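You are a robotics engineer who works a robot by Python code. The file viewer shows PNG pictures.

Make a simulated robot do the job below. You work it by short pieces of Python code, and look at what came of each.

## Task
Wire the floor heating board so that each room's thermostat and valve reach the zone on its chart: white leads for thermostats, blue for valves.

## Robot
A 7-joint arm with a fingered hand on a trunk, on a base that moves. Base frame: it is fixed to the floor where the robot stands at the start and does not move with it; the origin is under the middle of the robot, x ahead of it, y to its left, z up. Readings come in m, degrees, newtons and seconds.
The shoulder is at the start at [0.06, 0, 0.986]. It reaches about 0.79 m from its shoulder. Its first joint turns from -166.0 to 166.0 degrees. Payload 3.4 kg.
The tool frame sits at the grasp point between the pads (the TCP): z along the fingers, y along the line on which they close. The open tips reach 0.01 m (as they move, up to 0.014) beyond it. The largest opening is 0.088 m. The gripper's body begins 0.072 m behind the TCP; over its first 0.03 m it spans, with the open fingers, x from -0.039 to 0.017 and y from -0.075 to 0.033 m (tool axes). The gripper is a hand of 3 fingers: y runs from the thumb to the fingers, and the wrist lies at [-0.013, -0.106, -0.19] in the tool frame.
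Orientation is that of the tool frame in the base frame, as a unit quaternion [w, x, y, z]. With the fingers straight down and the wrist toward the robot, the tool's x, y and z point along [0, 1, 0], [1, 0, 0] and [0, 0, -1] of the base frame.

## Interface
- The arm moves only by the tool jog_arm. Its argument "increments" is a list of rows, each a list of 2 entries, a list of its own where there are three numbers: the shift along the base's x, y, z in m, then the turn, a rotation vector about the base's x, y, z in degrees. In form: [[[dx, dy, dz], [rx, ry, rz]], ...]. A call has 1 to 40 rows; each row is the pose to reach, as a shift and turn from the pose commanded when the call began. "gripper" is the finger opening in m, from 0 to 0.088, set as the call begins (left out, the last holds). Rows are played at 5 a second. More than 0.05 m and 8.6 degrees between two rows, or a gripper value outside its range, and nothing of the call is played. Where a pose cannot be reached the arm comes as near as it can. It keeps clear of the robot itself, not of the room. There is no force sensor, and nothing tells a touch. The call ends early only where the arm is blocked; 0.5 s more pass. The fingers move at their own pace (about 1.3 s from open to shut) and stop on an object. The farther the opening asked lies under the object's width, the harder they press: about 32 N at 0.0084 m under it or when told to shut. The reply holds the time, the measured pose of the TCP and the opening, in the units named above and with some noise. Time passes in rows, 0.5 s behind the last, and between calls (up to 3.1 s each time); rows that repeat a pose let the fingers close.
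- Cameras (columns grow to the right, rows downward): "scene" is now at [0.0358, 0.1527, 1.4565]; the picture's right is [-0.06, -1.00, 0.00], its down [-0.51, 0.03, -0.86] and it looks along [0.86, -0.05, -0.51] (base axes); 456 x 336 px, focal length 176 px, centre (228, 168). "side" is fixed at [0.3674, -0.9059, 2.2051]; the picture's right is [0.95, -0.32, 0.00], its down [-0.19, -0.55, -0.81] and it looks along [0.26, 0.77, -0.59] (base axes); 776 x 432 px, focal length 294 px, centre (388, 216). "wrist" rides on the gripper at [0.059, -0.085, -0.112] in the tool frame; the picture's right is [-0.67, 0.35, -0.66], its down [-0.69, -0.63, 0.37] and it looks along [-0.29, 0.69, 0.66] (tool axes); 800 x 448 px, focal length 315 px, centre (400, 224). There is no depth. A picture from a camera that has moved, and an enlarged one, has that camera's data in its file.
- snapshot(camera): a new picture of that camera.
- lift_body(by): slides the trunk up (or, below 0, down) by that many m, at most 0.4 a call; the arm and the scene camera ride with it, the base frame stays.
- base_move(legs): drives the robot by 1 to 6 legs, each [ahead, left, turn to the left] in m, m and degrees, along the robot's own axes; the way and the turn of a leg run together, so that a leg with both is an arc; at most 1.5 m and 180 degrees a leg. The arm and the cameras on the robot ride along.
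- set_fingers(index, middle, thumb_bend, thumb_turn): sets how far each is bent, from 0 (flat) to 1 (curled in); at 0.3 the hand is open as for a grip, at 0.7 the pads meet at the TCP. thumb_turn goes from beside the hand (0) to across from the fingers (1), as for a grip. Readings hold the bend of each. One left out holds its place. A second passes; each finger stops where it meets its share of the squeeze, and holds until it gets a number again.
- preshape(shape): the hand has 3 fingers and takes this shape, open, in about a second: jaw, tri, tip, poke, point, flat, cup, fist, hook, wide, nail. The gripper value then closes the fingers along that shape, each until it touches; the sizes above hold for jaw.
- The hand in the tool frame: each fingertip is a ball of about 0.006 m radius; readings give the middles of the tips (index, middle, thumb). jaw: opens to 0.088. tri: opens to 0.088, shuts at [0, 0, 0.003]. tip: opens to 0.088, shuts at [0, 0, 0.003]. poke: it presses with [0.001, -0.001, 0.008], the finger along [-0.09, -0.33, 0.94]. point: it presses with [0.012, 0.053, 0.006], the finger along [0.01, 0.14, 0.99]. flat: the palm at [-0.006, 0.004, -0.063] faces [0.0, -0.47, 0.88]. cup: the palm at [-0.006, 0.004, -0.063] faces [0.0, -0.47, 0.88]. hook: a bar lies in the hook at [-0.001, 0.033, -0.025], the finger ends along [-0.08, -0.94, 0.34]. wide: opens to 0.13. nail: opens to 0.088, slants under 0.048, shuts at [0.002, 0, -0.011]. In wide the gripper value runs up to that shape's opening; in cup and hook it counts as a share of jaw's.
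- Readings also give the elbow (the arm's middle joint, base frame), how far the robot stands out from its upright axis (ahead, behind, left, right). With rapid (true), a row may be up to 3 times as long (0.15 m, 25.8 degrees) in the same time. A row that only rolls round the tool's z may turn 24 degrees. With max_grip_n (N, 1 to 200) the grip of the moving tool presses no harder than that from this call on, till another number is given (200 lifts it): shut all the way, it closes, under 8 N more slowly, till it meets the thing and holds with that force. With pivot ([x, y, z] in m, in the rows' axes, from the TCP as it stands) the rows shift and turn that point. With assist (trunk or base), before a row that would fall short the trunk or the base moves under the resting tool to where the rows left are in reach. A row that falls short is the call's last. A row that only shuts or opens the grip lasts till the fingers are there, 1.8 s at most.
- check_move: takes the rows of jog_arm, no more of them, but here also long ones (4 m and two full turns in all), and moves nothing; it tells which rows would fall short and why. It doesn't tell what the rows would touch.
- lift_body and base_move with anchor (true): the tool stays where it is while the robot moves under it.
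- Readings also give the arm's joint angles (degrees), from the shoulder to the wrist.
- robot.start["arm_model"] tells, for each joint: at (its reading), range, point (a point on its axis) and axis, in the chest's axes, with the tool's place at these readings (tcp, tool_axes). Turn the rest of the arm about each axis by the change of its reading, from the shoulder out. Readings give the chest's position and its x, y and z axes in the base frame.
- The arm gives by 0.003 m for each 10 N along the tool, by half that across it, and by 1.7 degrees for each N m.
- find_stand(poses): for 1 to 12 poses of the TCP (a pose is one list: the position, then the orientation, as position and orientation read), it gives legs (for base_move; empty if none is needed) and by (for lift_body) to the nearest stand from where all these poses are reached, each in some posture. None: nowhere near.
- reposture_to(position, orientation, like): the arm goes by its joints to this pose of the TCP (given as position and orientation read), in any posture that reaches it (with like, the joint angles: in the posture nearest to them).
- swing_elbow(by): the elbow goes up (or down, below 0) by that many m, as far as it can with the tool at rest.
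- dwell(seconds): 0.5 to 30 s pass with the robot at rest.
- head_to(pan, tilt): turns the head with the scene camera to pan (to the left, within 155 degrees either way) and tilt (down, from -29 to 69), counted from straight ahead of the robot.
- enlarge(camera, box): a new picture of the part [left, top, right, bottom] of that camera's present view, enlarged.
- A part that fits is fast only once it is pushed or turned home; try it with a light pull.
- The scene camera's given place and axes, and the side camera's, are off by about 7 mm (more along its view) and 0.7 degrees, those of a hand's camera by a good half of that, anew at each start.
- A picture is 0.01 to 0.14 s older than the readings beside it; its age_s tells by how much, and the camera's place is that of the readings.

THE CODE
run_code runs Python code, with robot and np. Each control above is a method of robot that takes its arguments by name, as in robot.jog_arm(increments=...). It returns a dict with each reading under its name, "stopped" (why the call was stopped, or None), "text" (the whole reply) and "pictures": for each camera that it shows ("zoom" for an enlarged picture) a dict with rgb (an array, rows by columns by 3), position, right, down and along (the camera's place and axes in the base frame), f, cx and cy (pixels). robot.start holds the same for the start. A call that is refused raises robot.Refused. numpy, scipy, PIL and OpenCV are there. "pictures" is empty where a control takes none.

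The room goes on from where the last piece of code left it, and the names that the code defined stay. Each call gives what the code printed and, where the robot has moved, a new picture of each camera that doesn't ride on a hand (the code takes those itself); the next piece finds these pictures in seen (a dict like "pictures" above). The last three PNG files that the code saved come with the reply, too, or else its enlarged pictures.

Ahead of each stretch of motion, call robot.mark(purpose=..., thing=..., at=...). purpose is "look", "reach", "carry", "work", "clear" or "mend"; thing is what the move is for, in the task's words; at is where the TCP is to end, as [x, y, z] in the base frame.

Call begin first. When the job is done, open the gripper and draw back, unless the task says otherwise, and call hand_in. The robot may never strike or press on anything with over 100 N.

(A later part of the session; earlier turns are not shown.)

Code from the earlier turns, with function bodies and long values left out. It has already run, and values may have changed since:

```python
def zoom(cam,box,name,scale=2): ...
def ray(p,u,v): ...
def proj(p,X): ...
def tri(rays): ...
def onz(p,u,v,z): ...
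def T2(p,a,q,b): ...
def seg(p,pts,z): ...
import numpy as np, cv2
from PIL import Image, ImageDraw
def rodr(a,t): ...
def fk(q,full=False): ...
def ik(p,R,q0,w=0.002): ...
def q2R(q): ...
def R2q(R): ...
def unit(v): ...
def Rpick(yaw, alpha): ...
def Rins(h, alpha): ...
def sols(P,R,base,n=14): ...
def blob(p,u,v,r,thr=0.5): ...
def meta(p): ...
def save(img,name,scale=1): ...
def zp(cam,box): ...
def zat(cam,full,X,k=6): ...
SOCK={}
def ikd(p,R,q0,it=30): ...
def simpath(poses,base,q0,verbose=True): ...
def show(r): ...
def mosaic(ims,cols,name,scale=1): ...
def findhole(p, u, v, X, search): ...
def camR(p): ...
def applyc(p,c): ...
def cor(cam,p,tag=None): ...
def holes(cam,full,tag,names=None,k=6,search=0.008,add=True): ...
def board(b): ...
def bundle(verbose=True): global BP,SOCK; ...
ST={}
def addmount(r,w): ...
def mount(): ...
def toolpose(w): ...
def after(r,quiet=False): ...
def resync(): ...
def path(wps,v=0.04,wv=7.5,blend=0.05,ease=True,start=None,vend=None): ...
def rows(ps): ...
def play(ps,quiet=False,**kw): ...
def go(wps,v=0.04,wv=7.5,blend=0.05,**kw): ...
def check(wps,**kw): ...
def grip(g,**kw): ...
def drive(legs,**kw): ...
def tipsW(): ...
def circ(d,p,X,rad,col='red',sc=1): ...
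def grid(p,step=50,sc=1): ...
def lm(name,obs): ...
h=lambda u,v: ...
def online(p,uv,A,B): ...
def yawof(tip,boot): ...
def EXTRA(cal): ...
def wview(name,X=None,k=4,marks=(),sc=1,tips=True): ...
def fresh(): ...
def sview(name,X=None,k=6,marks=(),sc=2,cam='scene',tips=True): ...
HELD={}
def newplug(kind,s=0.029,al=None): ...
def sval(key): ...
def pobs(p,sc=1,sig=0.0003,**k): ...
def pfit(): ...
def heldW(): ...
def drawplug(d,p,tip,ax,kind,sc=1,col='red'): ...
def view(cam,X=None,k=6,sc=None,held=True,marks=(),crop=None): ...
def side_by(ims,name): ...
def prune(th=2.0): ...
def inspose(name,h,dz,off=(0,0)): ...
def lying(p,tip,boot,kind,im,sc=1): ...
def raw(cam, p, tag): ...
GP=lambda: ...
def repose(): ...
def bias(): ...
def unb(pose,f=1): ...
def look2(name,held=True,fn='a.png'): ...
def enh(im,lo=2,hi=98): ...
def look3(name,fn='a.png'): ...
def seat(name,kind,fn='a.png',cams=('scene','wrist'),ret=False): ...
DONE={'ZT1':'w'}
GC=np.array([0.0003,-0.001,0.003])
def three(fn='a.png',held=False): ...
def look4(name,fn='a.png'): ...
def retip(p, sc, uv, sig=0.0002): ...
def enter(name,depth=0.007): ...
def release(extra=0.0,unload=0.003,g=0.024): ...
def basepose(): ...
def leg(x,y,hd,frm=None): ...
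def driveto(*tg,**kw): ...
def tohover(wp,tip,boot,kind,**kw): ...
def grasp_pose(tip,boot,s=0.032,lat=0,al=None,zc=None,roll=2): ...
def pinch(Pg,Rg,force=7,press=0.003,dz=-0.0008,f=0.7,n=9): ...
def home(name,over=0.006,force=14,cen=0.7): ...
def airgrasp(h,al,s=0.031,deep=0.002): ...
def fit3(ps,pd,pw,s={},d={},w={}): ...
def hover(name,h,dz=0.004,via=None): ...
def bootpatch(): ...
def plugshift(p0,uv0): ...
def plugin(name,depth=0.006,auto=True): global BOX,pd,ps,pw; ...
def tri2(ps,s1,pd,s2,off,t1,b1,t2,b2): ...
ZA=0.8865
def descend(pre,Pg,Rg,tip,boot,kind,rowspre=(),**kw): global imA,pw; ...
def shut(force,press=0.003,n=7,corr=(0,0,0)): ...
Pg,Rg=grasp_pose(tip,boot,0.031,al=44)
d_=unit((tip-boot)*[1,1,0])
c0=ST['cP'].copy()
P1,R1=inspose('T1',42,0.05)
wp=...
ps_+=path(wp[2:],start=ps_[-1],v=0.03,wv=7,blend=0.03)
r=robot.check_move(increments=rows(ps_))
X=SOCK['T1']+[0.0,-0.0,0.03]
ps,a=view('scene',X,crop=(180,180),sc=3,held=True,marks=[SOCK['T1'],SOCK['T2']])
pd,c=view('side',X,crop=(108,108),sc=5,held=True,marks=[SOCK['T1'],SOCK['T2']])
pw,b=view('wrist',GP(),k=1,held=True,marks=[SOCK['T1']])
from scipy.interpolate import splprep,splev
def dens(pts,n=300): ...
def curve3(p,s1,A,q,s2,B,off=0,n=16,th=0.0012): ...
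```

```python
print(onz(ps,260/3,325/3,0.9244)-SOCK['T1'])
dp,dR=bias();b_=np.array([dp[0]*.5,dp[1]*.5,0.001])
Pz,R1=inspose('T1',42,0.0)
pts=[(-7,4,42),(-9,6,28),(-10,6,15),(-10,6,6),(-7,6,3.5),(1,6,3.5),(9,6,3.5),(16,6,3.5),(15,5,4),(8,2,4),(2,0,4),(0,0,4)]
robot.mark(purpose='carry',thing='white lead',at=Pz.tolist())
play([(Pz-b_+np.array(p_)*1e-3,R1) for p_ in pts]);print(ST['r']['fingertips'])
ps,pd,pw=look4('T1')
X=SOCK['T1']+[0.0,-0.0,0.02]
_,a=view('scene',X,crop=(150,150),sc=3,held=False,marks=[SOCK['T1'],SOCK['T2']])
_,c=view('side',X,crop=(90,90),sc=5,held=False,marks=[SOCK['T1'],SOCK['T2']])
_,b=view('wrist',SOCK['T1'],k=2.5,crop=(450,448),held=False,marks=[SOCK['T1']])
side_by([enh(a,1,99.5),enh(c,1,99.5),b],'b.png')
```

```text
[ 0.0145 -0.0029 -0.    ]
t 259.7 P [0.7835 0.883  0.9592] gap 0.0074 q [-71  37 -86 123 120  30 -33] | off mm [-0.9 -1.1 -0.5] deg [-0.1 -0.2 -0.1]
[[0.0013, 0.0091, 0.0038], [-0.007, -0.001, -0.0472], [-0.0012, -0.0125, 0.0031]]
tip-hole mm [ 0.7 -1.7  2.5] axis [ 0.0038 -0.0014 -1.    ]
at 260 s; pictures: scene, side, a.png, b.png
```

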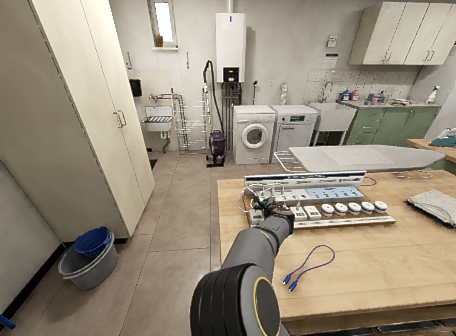

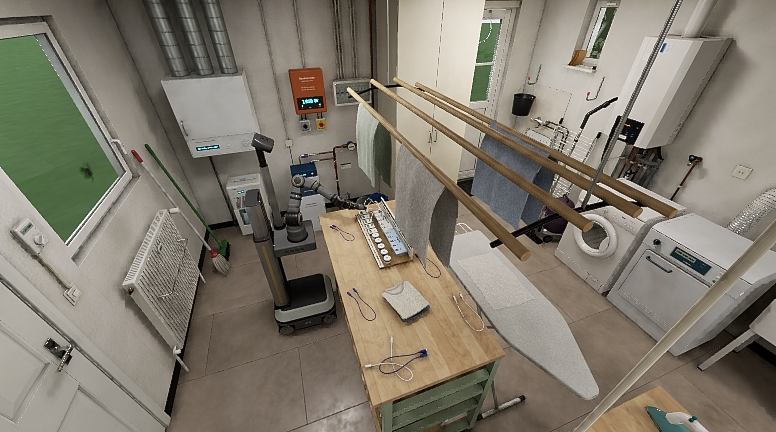

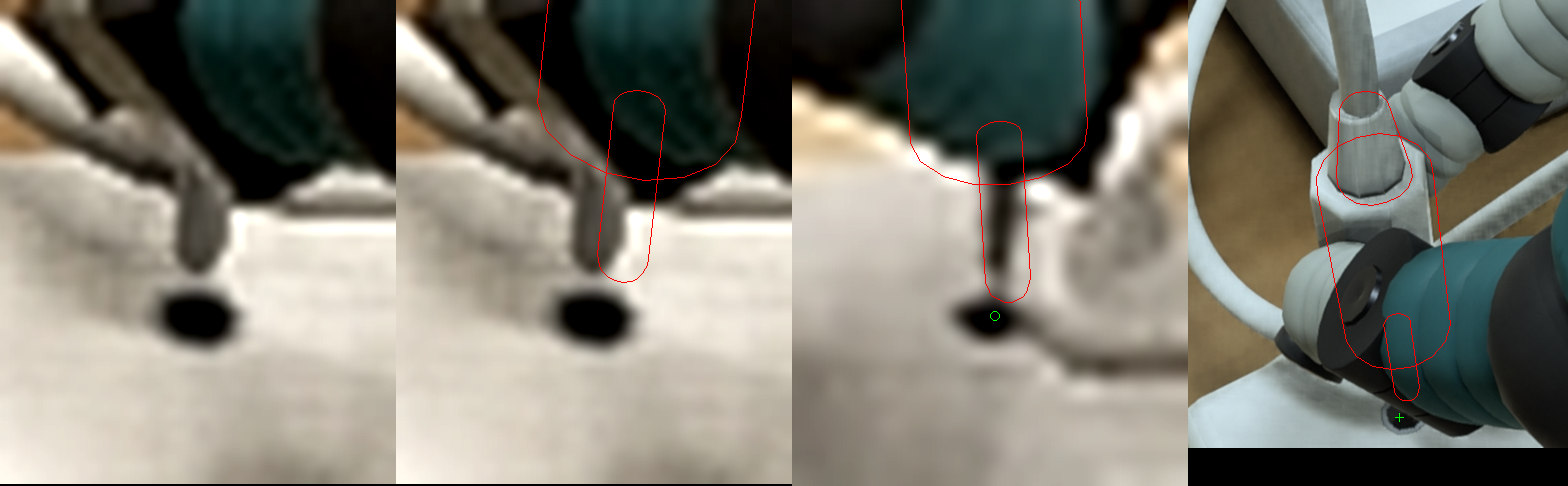

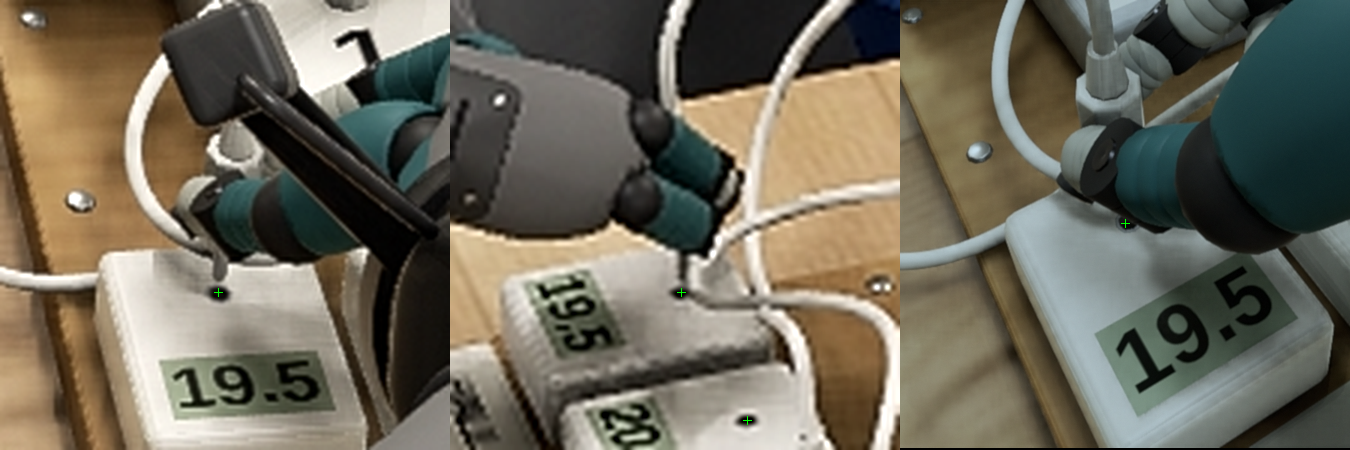

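```python
c0,R0=ST['cP'].copy(),ST['cR'].copy()
robot.mark(purpose='mend',thing='white lead',at=ST['P'].tolist())
pts=[(-6,1,0.5),(-15,3,1),(-24,5,1),(-29,6,1),(-29,6,1),(-23,5,1),(-14,3,1),(-6,1,0.5),(-1,0,0.3),(0,0,0.3)]
play([(c0+np.array(p_)*1e-3,R0) for p_ in pts]);print(ST['r']['fingertips'])
def around(name,fn='b.png',marks=()):
    X=SOCK[name]+[0.0,-0.0,0.02];mk=[SOCK[name]]+list(marks)
    p1,a=view('scene',X,crop=(150,150),sc=3,held=False,marks=mk)
    p2,c=view('side',X,crop=(90,90),sc=5,held=False,marks=mk)
    p3,b=view('wrist',SOCK[name]+[0,0,0.01],k=2.5,crop=(450,448),held=False,marks=mk)
    side_by([enh(a,1,99.5),enh(c,1,99.5),b],fn);return p1,p2,p3
ps,pd,pw=look4('T1');_=around('T1')
```

```text
t 262.0 P [0.7813 0.8838 0.9588] gap 0.0074 q [-72  36 -86 123 120  29 -34] | off mm [-3.1 -0.3 -1.3] deg [ 0.1 -0.1 -0.1]
[[0.0013, 0.0091, 0.0038], [-0.007, -0.001, -0.0472], [-0.0012, -0.0125, 0.0031]]
tip-hole mm [-1.6 -0.8  2. ] axis [ 0.0017  0.0009 -1.    ]
at 262 s; pictures: scene, side, a.png, b.png
```

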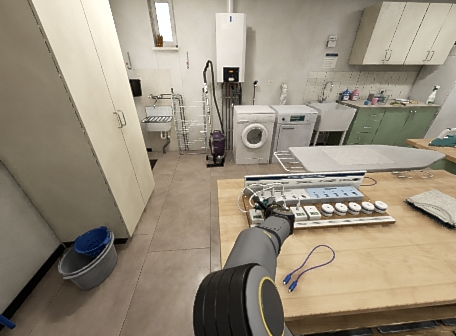

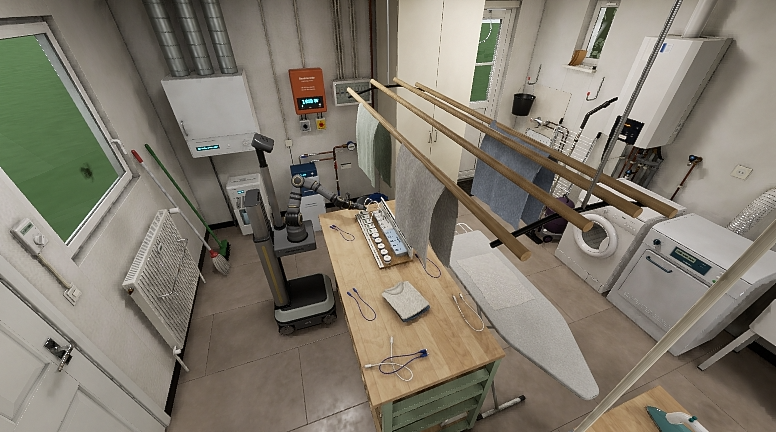

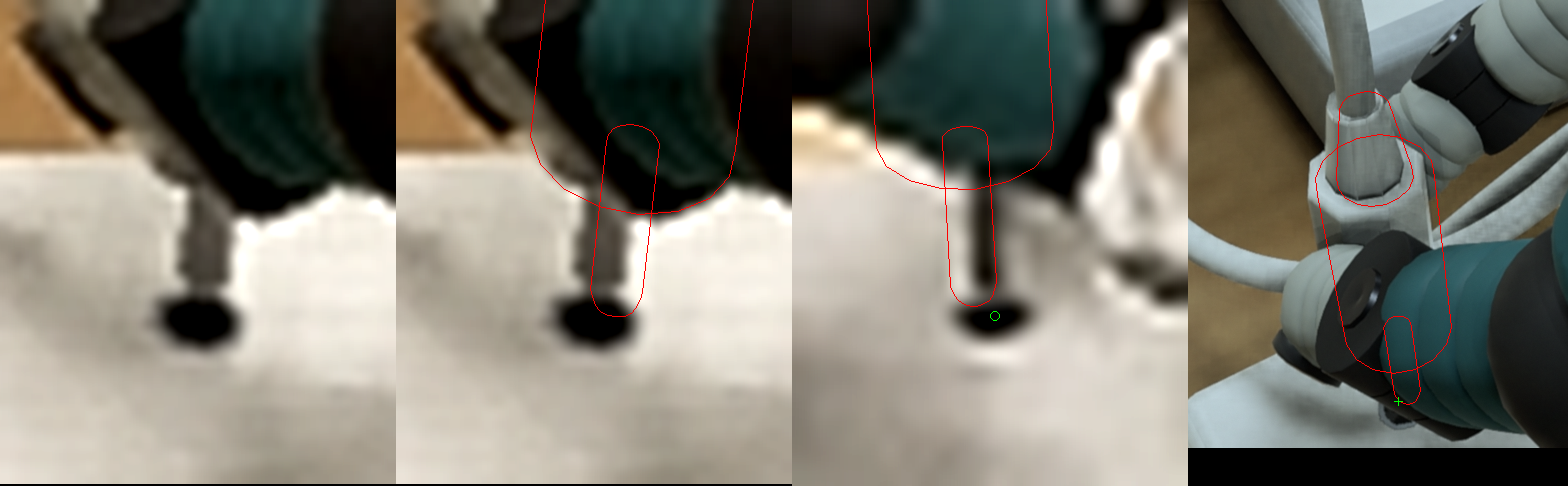

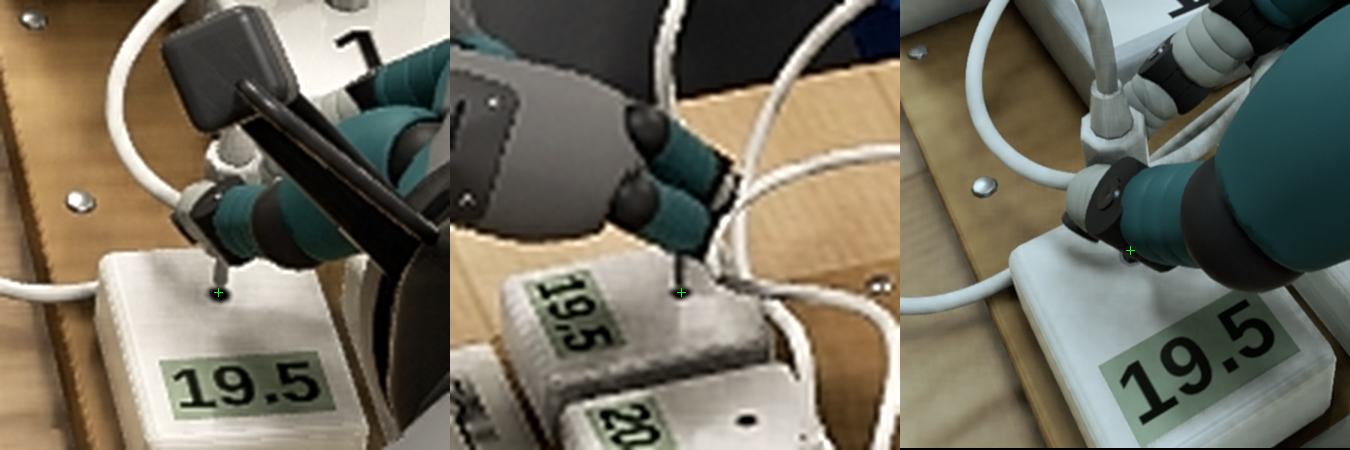

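```python
retip(pd,18,(192,300));retip(ps,11,(204,299));print(np.round((heldW()[0]-SOCK['T1'])*1e3,1));print(plugin('T1'))
```

```text
retip [ 0.7 -0.1  0.1]
retip [ 0.2  0.8 -0. ]
[-0.7 -0.1  2.1]
shift [ 0.7  0.1 -2.1]
t 263.8 P [0.7811 0.8852 0.9501] gap 0.0052 q [-71  37 -84 123 123  30 -35] | off mm [-4.1  1.1 -0.8] deg [ 0.1 -0.2 -0.2]
[[0.0013, 0.0091, 0.0038], [-0.007, -0.001, -0.0472], [-0.0007, -0.0107, 0.0029]] [-0.9  1.3 -6.6]
plug shift mm [-0.4 -1. ] score 0.87 depth -6.6
t 265.5 P [0.7813 0.8844 0.9424] gap 0.0062 q [-69  40 -83 124 127  32 -37] | off mm [-4.5  1.1  5. ] deg [ 0.3 -0.6 -0.2]
[[0.001, 0.0077, 0.0028], [-0.0071, -0.0015, -0.0488], [0.0025, -0.0121, 0.0027]] [ -0.5   0.6 -14.2]
True
at 266 s; pictures: scene, side, a.png
```

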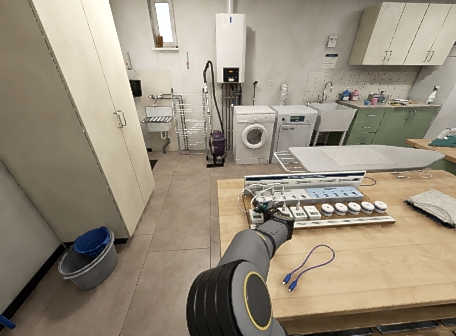

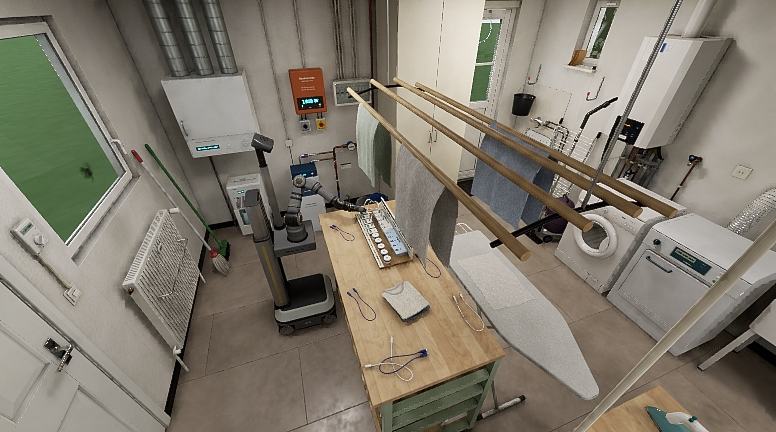

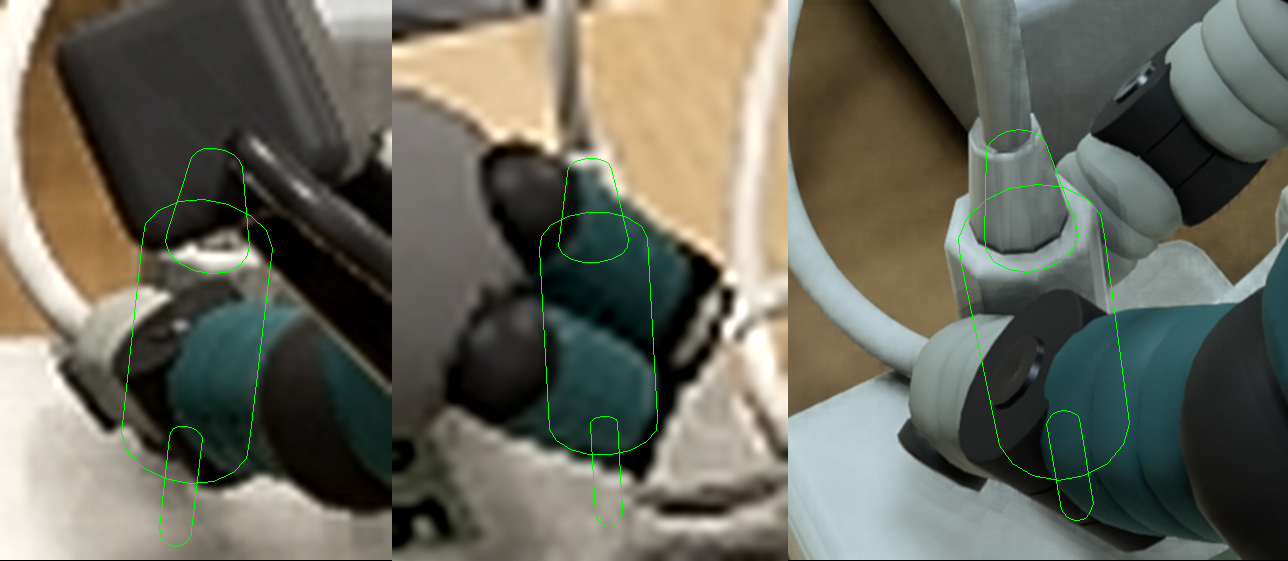

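```python
pd,c=view('side',np.array([0.64,-0.22,0.885]),crop=(456,380),sc=2.2,held=False,k=6)
pd2,c2=view('side',np.array([1.02,0.0,0.885]),crop=(300,420),sc=2,held=False,k=6)
side_by([enh(c,0.5,99.8),enh(c2,0.5,99.8)],'a.png');print(c.size)
```

```text
(1003, 836)
at 266 s; pictures: a.png
```

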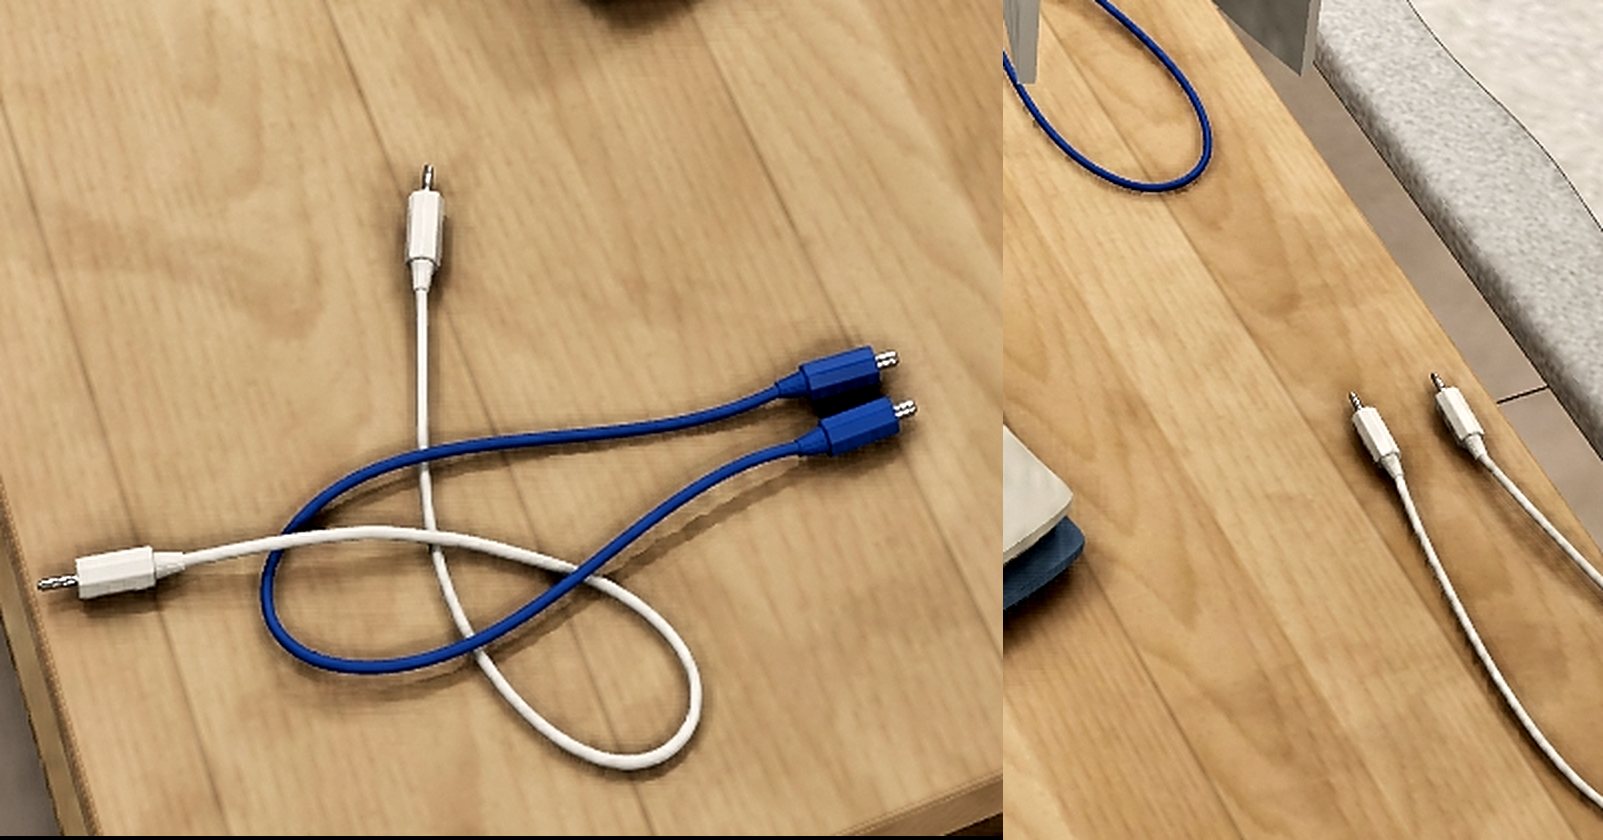

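```python
tip=onz(pd,38/2.2,584/2.2,ZA);boot=onz(pd,184/2.2,561/2.2,ZA+0.001);print(tip,boot,yawof(tip,boot),np.linalg.norm(tip-boot))
for n_,uv in dict(Btip=(429,165),Bboot=(423,290),x1=(285,540),x2=(585,577),loop=(640,765),x3=(475,650),x4=(425,455),apex=(265,600),b1t=(899,357),b1b=(777,390),b2t=(916,406),b2b=(797,447)).items(): print(n_,onz(pd,uv[0]/2.2,uv[1]/2.2,ZA))
Pg,Rg=grasp_pose(tip,boot,0.031,al=44)
bp=np.array(basepose());print(bp)
tgt=np.array([0.10,-0.12,bp[2]]);sh=np.array([bp[0]-tgt[0],bp[1]-tgt[1],0])
pre,back=release(unload=0.006)
Ph=Pg+sh+[0,0,0.12];print(Ph,back[0])
wp=[back,(back[0]+[-0.05,-0.03,0.05],back[1]),((back[0]+Ph)/2*[1,1,0]+[-0.03,0,1.06],Rpick(-150,0)),(Ph,Rg)]
r=check(wp)
```

```text
[ 0.4711 -0.2248  0.8865] [ 0.5199 -0.2336  0.8875] 169.80855680955753 0.049622452925387035
Btip [ 0.6474 -0.1206  0.8865]
Bboot [ 0.6291 -0.1665  0.8865]
x1 [ 0.5547 -0.2372  0.8865]
x2 [ 0.6471 -0.2816  0.8865]
loop [ 0.642  -0.3446  0.8865]
x3 [ 0.6036 -0.2927  0.8865]
x4 [ 0.6097 -0.2243  0.8865]
apex [ 0.5422 -0.2544  0.8865]
b1t [ 0.7807 -0.2443  0.8865]
b1b [ 0.7349 -0.2417  0.8865]
b2t [ 0.7788 -0.2627  0.8865]
b2b [ 0.7332 -0.263   0.8865]
[ 0.2099  0.8821 -0.8978]
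[0.6132 0.7706 1.0089] [0.7626 0.8632 0.9812]
every row is in reach
fingertips at the last pose, as now bent (base frame): [[0.608, 0.764, 1.006], [0.64, 0.769, 1.049], [0.612, 0.783, 1.005]]
at 266 s; pictures: scene, side
```

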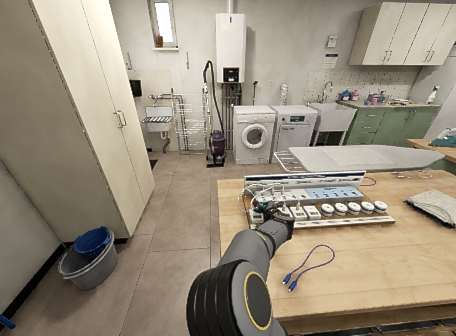

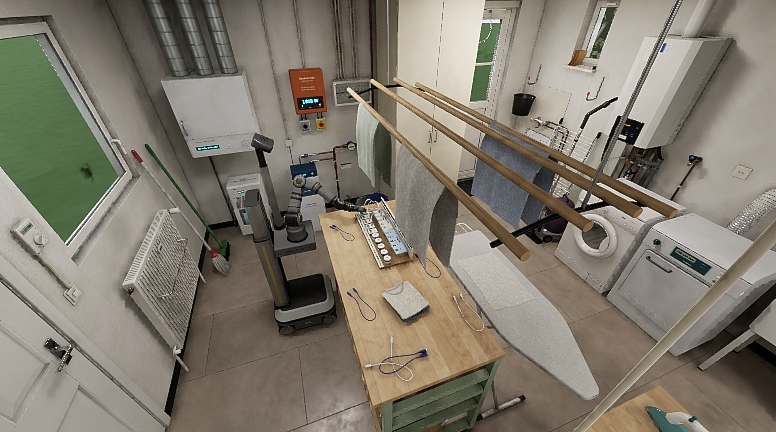

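```python
Ptr=np.array([0.62,0.775,1.03]);Rtr=Rpick(-155,5)
wp=[back,(back[0]+[-0.05,-0.03,0.04],back[1]),(Ptr,Rtr)]
r=check(wp+[(Pg+sh+[0,0,0.06],Rg),(Pg+sh,Rg),(Pg+sh+[0.05,0.03,0.15],Rpick(-160,55)),(Pg+sh+[0.1,0.1,0.40],Rpick(-100,72))])
if 'every row' in r['text']:
    HELD.clear();robot.mark(purpose='clear',thing='white lead',at=Ptr.tolist())
    play(pre+path(wp,start=pre[-1],blend=0.03),gripper=0.024)
    ims=seat('T1','w',cams=('scene','side'),ret=True);_,a=view('scene',np.array([0.82,0.8,0.96]),crop=(456,336),sc=1.66,held=False);side_by(ims+[a],'a.png')
```

```text
every row is in reach
fingertips at the last pose, as now bent (base frame): [[0.717, 0.867, 1.287], [0.717, 0.915, 1.31], [0.699, 0.871, 1.286]]
t 268.8 P [0.6184 0.7756 1.0308] gap 0.0250 q [ -74   60 -119  110   37   69   15] | off mm [-1.6  0.6  0.8] deg [-0.1  0.  -0.1]
at 269 s; pictures: scene, side, a.png
```

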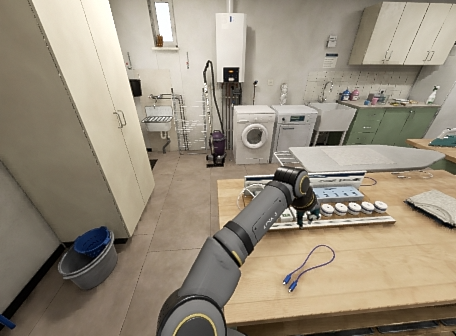

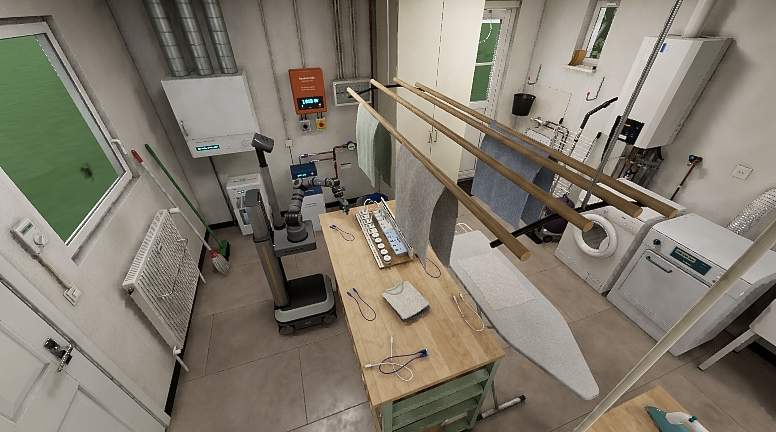

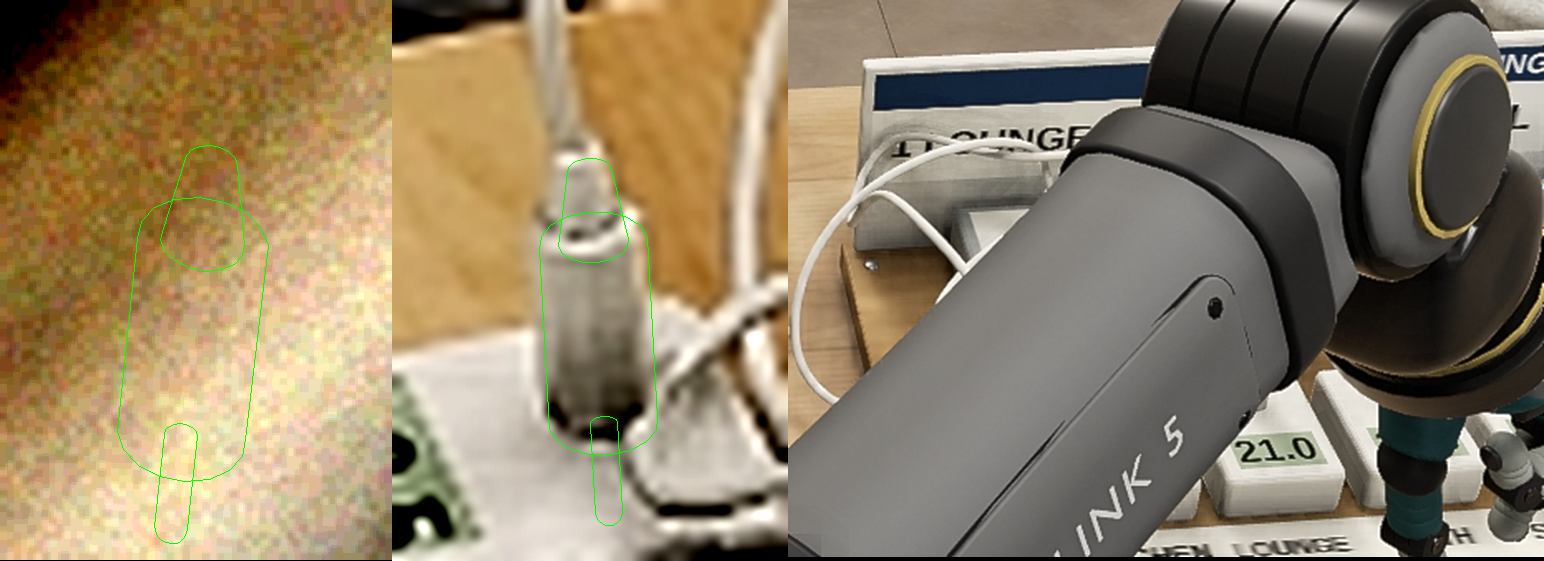

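```python
ims=[]
for n_ in ['T1','T3','T4','ZT3']:
    p_,a=view('side',SOCK[n_]+[0,0,0.018],crop=(30,46),sc=12,held=False);a=enh(a,2,99.5);ims.append(a.copy())
    drawplug(ImageDraw.Draw(ims[-1]),p_,SOCK[n_]-[0,0,0.014],np.array([0,0,-1.]),'w',12,'lime')
side_by(ims,'a.png')
print(proj(cor('wrist',ST['w']),SOCK['T1']))
```

```text
[-94.564   74.8312]
at 269 s; pictures: a.png
```

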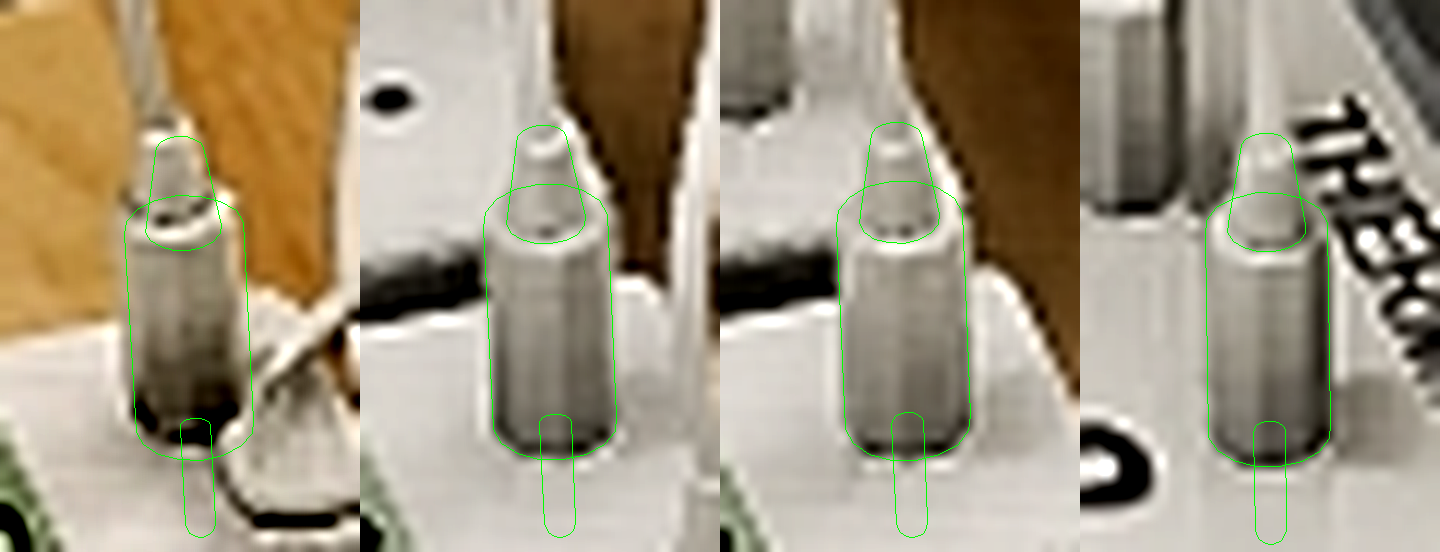

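```python
DONE.pop('T1',None)
R1=Rins(42,40);G=SOCK['T1']+[-0.0013,0,0.003-0.014+0.031];P1=G-R1@GC
b_=np.array([-0.002,0.0005,0.0])
wp=[(P1-b_-R1[:,2]*0.06+[0,0,0.01],R1),(P1-b_-R1[:,2]*0.025,R1)]
robot.mark(purpose='mend',thing='white lead',at=P1.tolist())
r=check(wp)
if 'every row' in r['text']:
    go(wp,blend=0.02)
    ps,pd,pw=around('T1','a.png');print(np.round(tipsW(),4),np.round(G,4))
```

```text
every row is in reach
fingertips at the last pose, as now bent (base frame): [[0.78, 0.86, 0.959], [0.738, 0.85, 0.982], [0.754, 0.887, 0.961]]
t 271.2 P [0.7661 0.872  0.9618] gap 0.0250 q [-74  29 -88 125 116  28 -35] | off mm [-2.   0.6 -0.4] deg [-0.2  0.1 -0. ]
[[0.7807 0.8603 0.9595]
 [0.7386 0.8507 0.9823]
 [0.7548 0.8876 0.9609]] [0.7815 0.8871 0.9444]
at 271 s; pictures: scene, side, a.png
```

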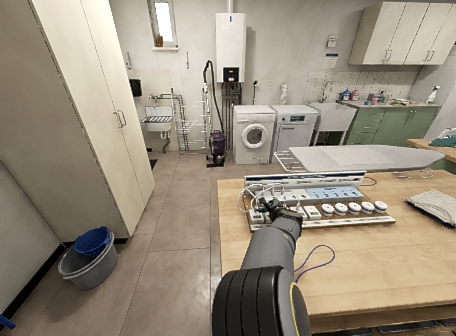

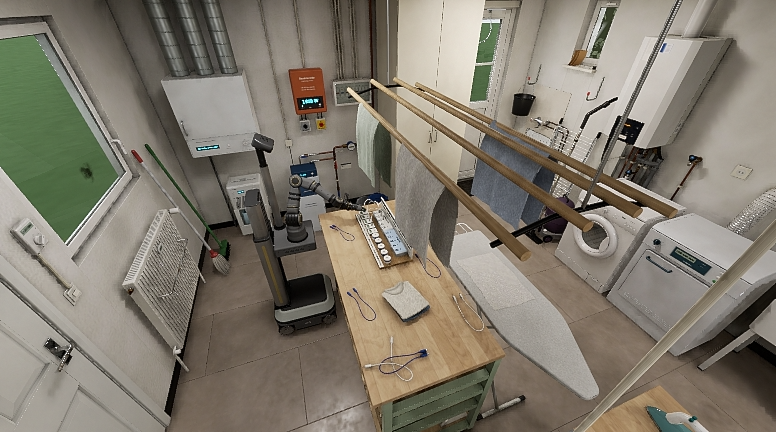

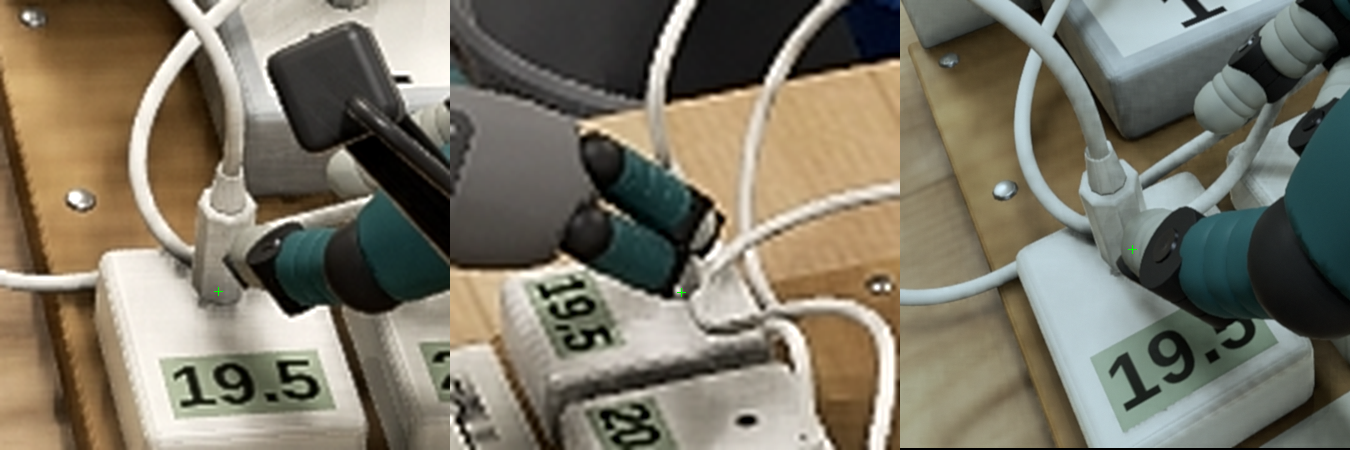

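```python
ims=seat('T1','w',cams=('scene','wrist'),ret=True)
_,a=view('scene',SOCK['T1']+[0,0,0.01],crop=(56,56),sc=10,held=False)
_,b=view('wrist',SOCK['T1']+[0,0,0.005],k=6,crop=(400,400),sc=1.4,held=False)
side_by(ims[:1]+[enh(a,2,99),enh(b,1,99.5)],'a.png');ims[1].save('b.png')
```

```text
at 271 s; pictures: a.png, b.png
```

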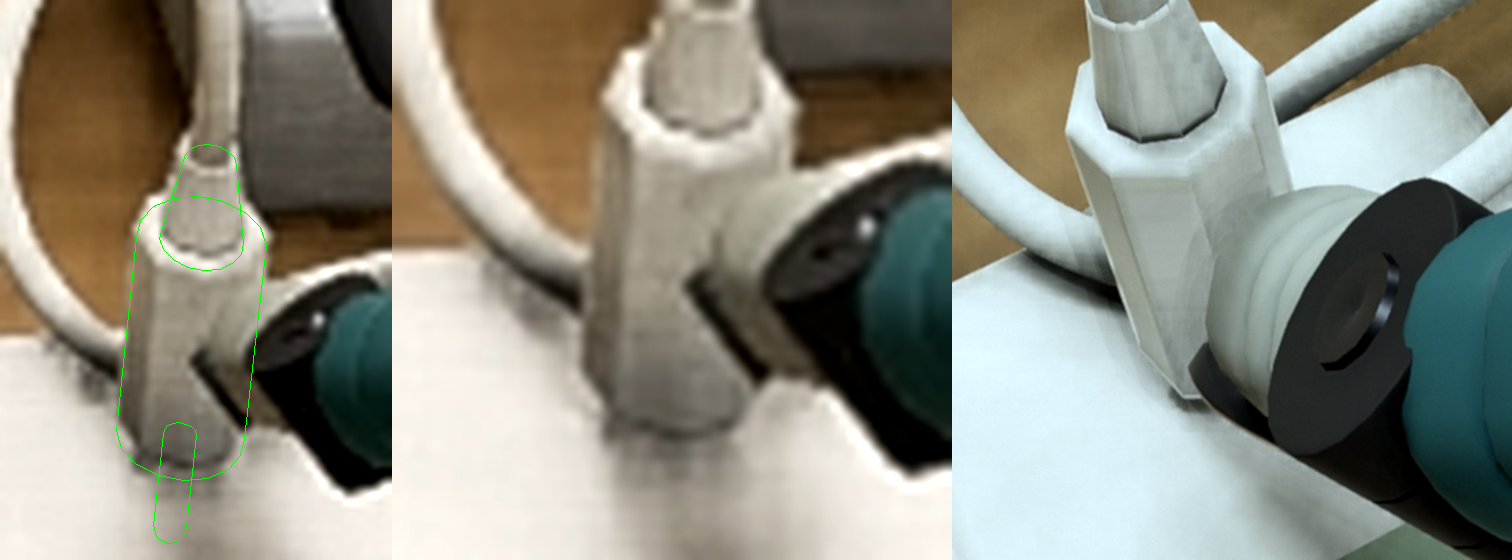

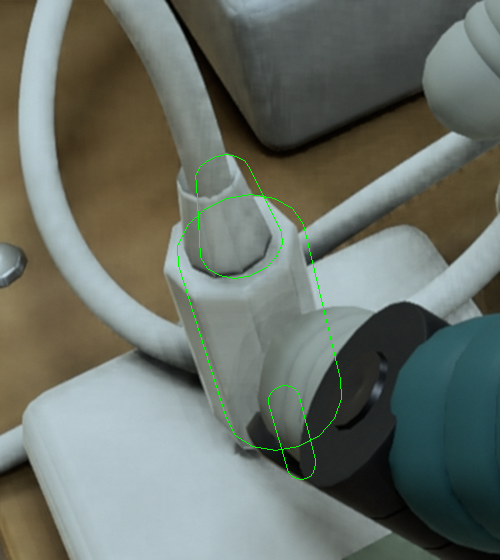

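```python
G=SOCK['T1']+[-0.0012,0.0005,0.002-0.014+0.031];P1=G-R1@GC+R1[:,2]*0.0005
b_=ST['P']-ST['cP']
play([(P1-b_-R1[:,2]*z,R1) for z in (0.018,0.009,0.003,0,0)])
pw,imA=view('wrist',GP(),k=5,crop=(450,448),held=False);print(np.round(tipsW(),4),np.round(GP()-G,4))
ok=shut(10,press=0,n=6);print(ok)
```

```text
t 272.4 P [0.7813 0.886  0.9455] gap 0.0250 q [-69  34 -82 123 122  29 -36] | off mm [-1.4  1.1  0.3] deg [-0.1  0.   0. ]
[[0.7958 0.8743 0.9431]
 [0.7537 0.8647 0.9658]
 [0.77   0.9016 0.9445]] [0.0008 0.0008 0.0003]
t 274.6 P [0.7813 0.8861 0.945 ] gap 0.0075 q [-69  34 -82 123 122  29 -36] | off mm [-1.4  1.2 -0.2] deg [-0.1  0.   0. ]
[[0.0006, 0.0089, 0.0031], [-0.0071, -0.0018, -0.0485], [0.0002, -0.0111, 0.003]] [0.7893 0.8813 0.9435] [0.7757 0.896  0.9432] gap 0.0200
True
at 275 s; pictures: scene, side, a.png
```

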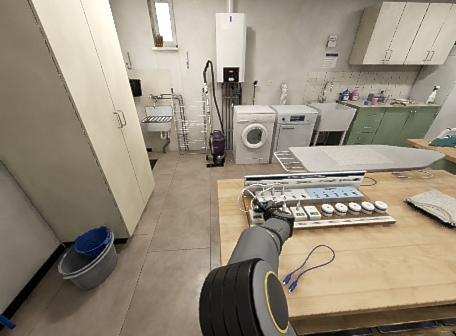

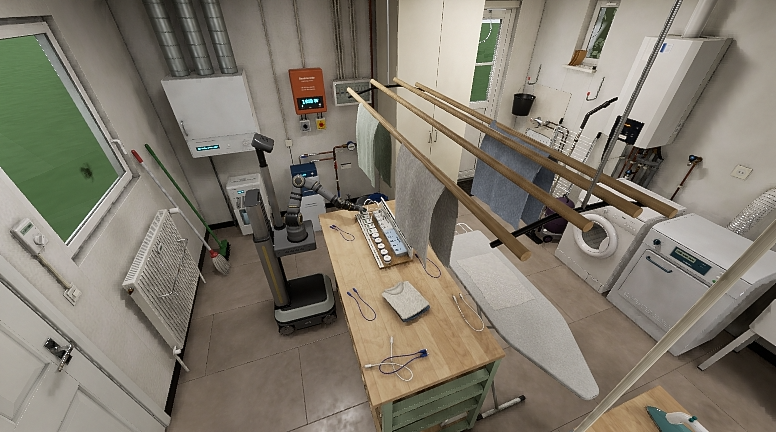

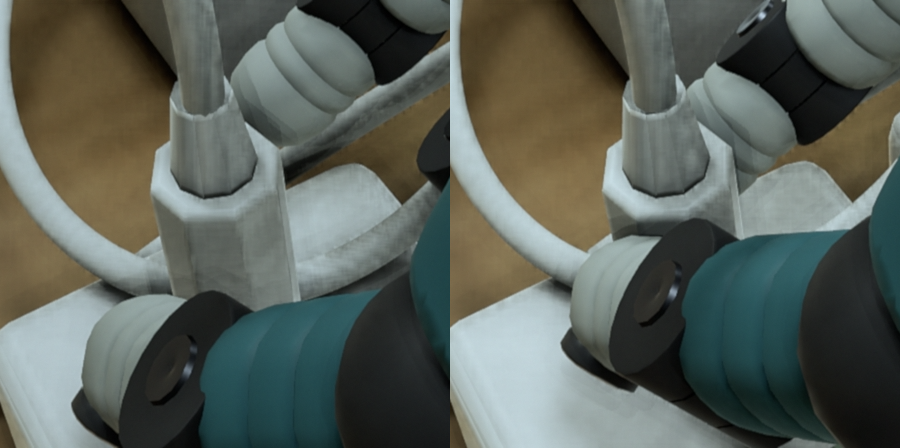

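```python
c0,R0=ST['cP'].copy(),ST['cR'].copy()
newplug('w',0.031,40)
play([(c0+[0,0,z],R0) for z in (0.002,0.005,0.009,0.014,0.021,0.031,0.043,0.053,0.058)]);print(ST['r']['fingertips'])
ps,pd,pw=three(held=True);_=around('T1')
```

```text
t 276.9 P [0.7795 0.8845 1.0024] gap 0.0064 q [-79  22 -91 119  97  19 -20] | off mm [-3.3 -0.4 -0.8] deg [-0.2  0.1 -0. ]
[[0.0006, 0.0089, 0.0031], [-0.0075, -0.002, -0.0488], [0.0001, -0.0107, 0.0031]]
at 277 s; pictures: scene, side, a.png, b.png
```

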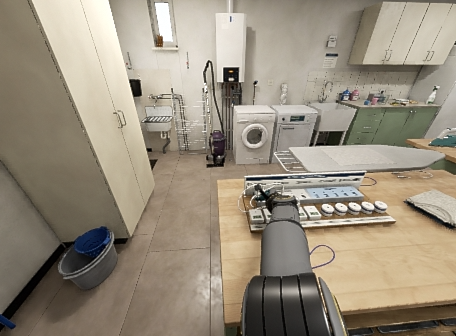

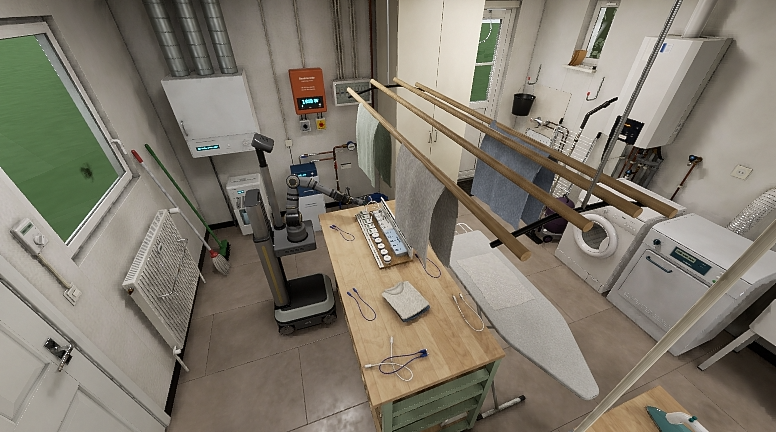

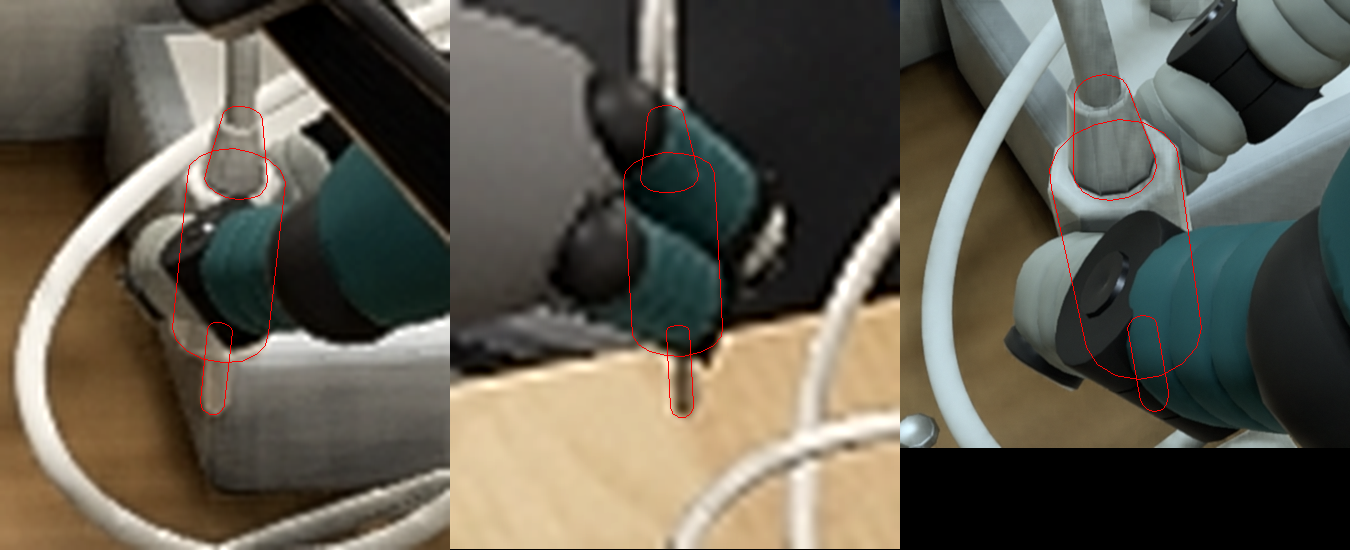

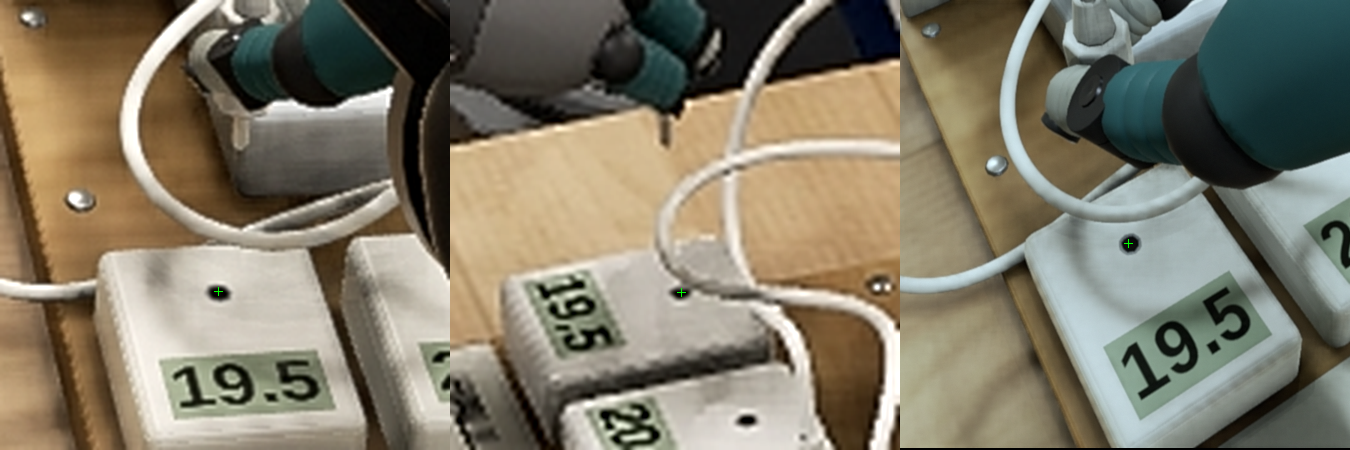

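```python
fit3(ps,pd,pw,dict(tip=(212,414),boot=(243,121)),dict(tip=(231,415)),dict(boot=(200,92),rear=(214,182)))
p1,p2,p3=_
A=[(205,8),(160,45),(133,100),(132,155),(165,208),(220,235),(290,240),(350,225),(390,205)]
B=[(900,149),(820,148),(750,157),(695,180),(667,220),(668,260),(700,284),(760,294),(830,298),(875,325),(890,380)]
W=[(1040,8),(1015,60),(1007,120),(1025,175),(1070,205),(1125,215),(1175,203),(1205,183)]
for c_ in curve3(p1,3,A,p2,5,B,off=450): print([np.round((x-SOCK['T1'])*1e3).tolist() for x in c_])
print()
for c_ in curve3(p3,1,[(u-900,v) for u,v in W],p2,5,B,off=450): print([np.round((x-SOCK['T1'])*1e3).tolist() for x in c_])
```

```text
tip(tool) mm [-23.6  -1.3  22.9] sd [0.3 0.4 0.4] side 0.1 pitch 0.0 deg s 31.0 res [-0.2 -0.  -0.4  0.  -0.2  0.5  0.4  1.1  0.2 -2.  -0.6  0.1  0.   0.   0. ]
(array([0.7803, 0.887 , 0.9697]), array([-0.0009, -0.0052, -1.    ]))
[]
[[56.0, 1.0, 31.0]]
[[51.0, 7.0, 29.0]]
[[44.0, 12.0, 27.0]]
[[34.0, 16.0, 26.0]]
[[25.0, 18.0, 25.0]]
[[16.0, 18.0, 24.0]]
[[8.0, 15.0, 22.0]]
[[2.0, 10.0, 21.0], [34.0, 2.0, -10.0], [53.0, -3.0, -27.0]]
[[-1.0, 5.0, 20.0], [24.0, -2.0, -4.0], [51.0, -10.0, -30.0]]
[[-4.0, -2.0, 20.0], [15.0, -8.0, 2.0]]
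[[-6.0, -9.0, 21.0], [7.0, -13.0, 8.0]]
[[-7.0, -16.0, 22.0], [1.0, -18.0, 15.0]]
[[-6.0, -23.0, 23.0], [-5.0, -23.0, 22.0]]
[[-8.0, -29.0, 28.0], [-6.0, -29.0, 25.0]]
[[-11.0, -33.0, 35.0], [-3.0, -36.0, 27.0]]

[]
[[55.0, 1.0, 32.0]]
[[51.0, 6.0, 30.0]]
[[45.0, 10.0, 28.0]]
[[39.0, 14.0, 26.0]]
[[32.0, 17.0, 25.0]]
[[25.0, 18.0, 24.0]]
[[18.0, 18.0, 24.0]]
[[11.0, 16.0, 23.0], [37.0, 12.0, -17.0]]
[[6.0, 13.0, 23.0], [26.0, 9.0, -12.0]]
[[1.0, 8.0, 22.0], [17.0, 4.0, -7.0]]
[[-2.0, 3.0, 20.0], [10.0, -0.0, -1.0]]
[[-4.0, -2.0, 20.0], [3.0, -5.0, 6.0]]
[[-5.0, -8.0, 19.0], [-3.0, -9.0, 14.0]]
[]
[]
at 277 s; pictures: none, as the robot has not moved
```

```python
Pz,R1=inspose('T1',42,0.0);b_=np.array([-0.002,0.0,-0.0005])
pts=[(5,-2,40),(13,-4,31),(15,-5,19),(15,-5,8),(13,-4,3),(5,-2,2.5),(-6,1,2.5),(-18,4,2.5),(-29,7,2.5),(-36,9,2.5),(-36,9,2.5),(-28,7,3),(-16,4,3),(-6,1.5,3),(-1,0,3),(0,0,3)]
robot.mark(purpose='mend',thing='white lead',at=Pz.tolist())
play([(Pz-b_+np.array(p_)*1e-3,R1) for p_ in pts]);print(ST['r']['fingertips'])
ps,pd,pw=look4('T1');p1,p2,p3=around('T1')
```

```text
t 280.3 P [0.7814 0.8848 0.961 ] gap 0.0064 q [-70  26 -81 123 118  23 -38] | off mm [-2.6  0.3  0.3] deg [ 0.2 -0.1  0. ]
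[[0.0006, 0.0089, 0.0031], [-0.0075, -0.002, -0.0488], [0.0013, -0.0106, 0.0027]]
tip-hole mm [-0.6  0.5  3.8] axis [ 0.0012  0.0032 -1.    ]
at 280 s; pictures: scene, side, a.png, b.png
```

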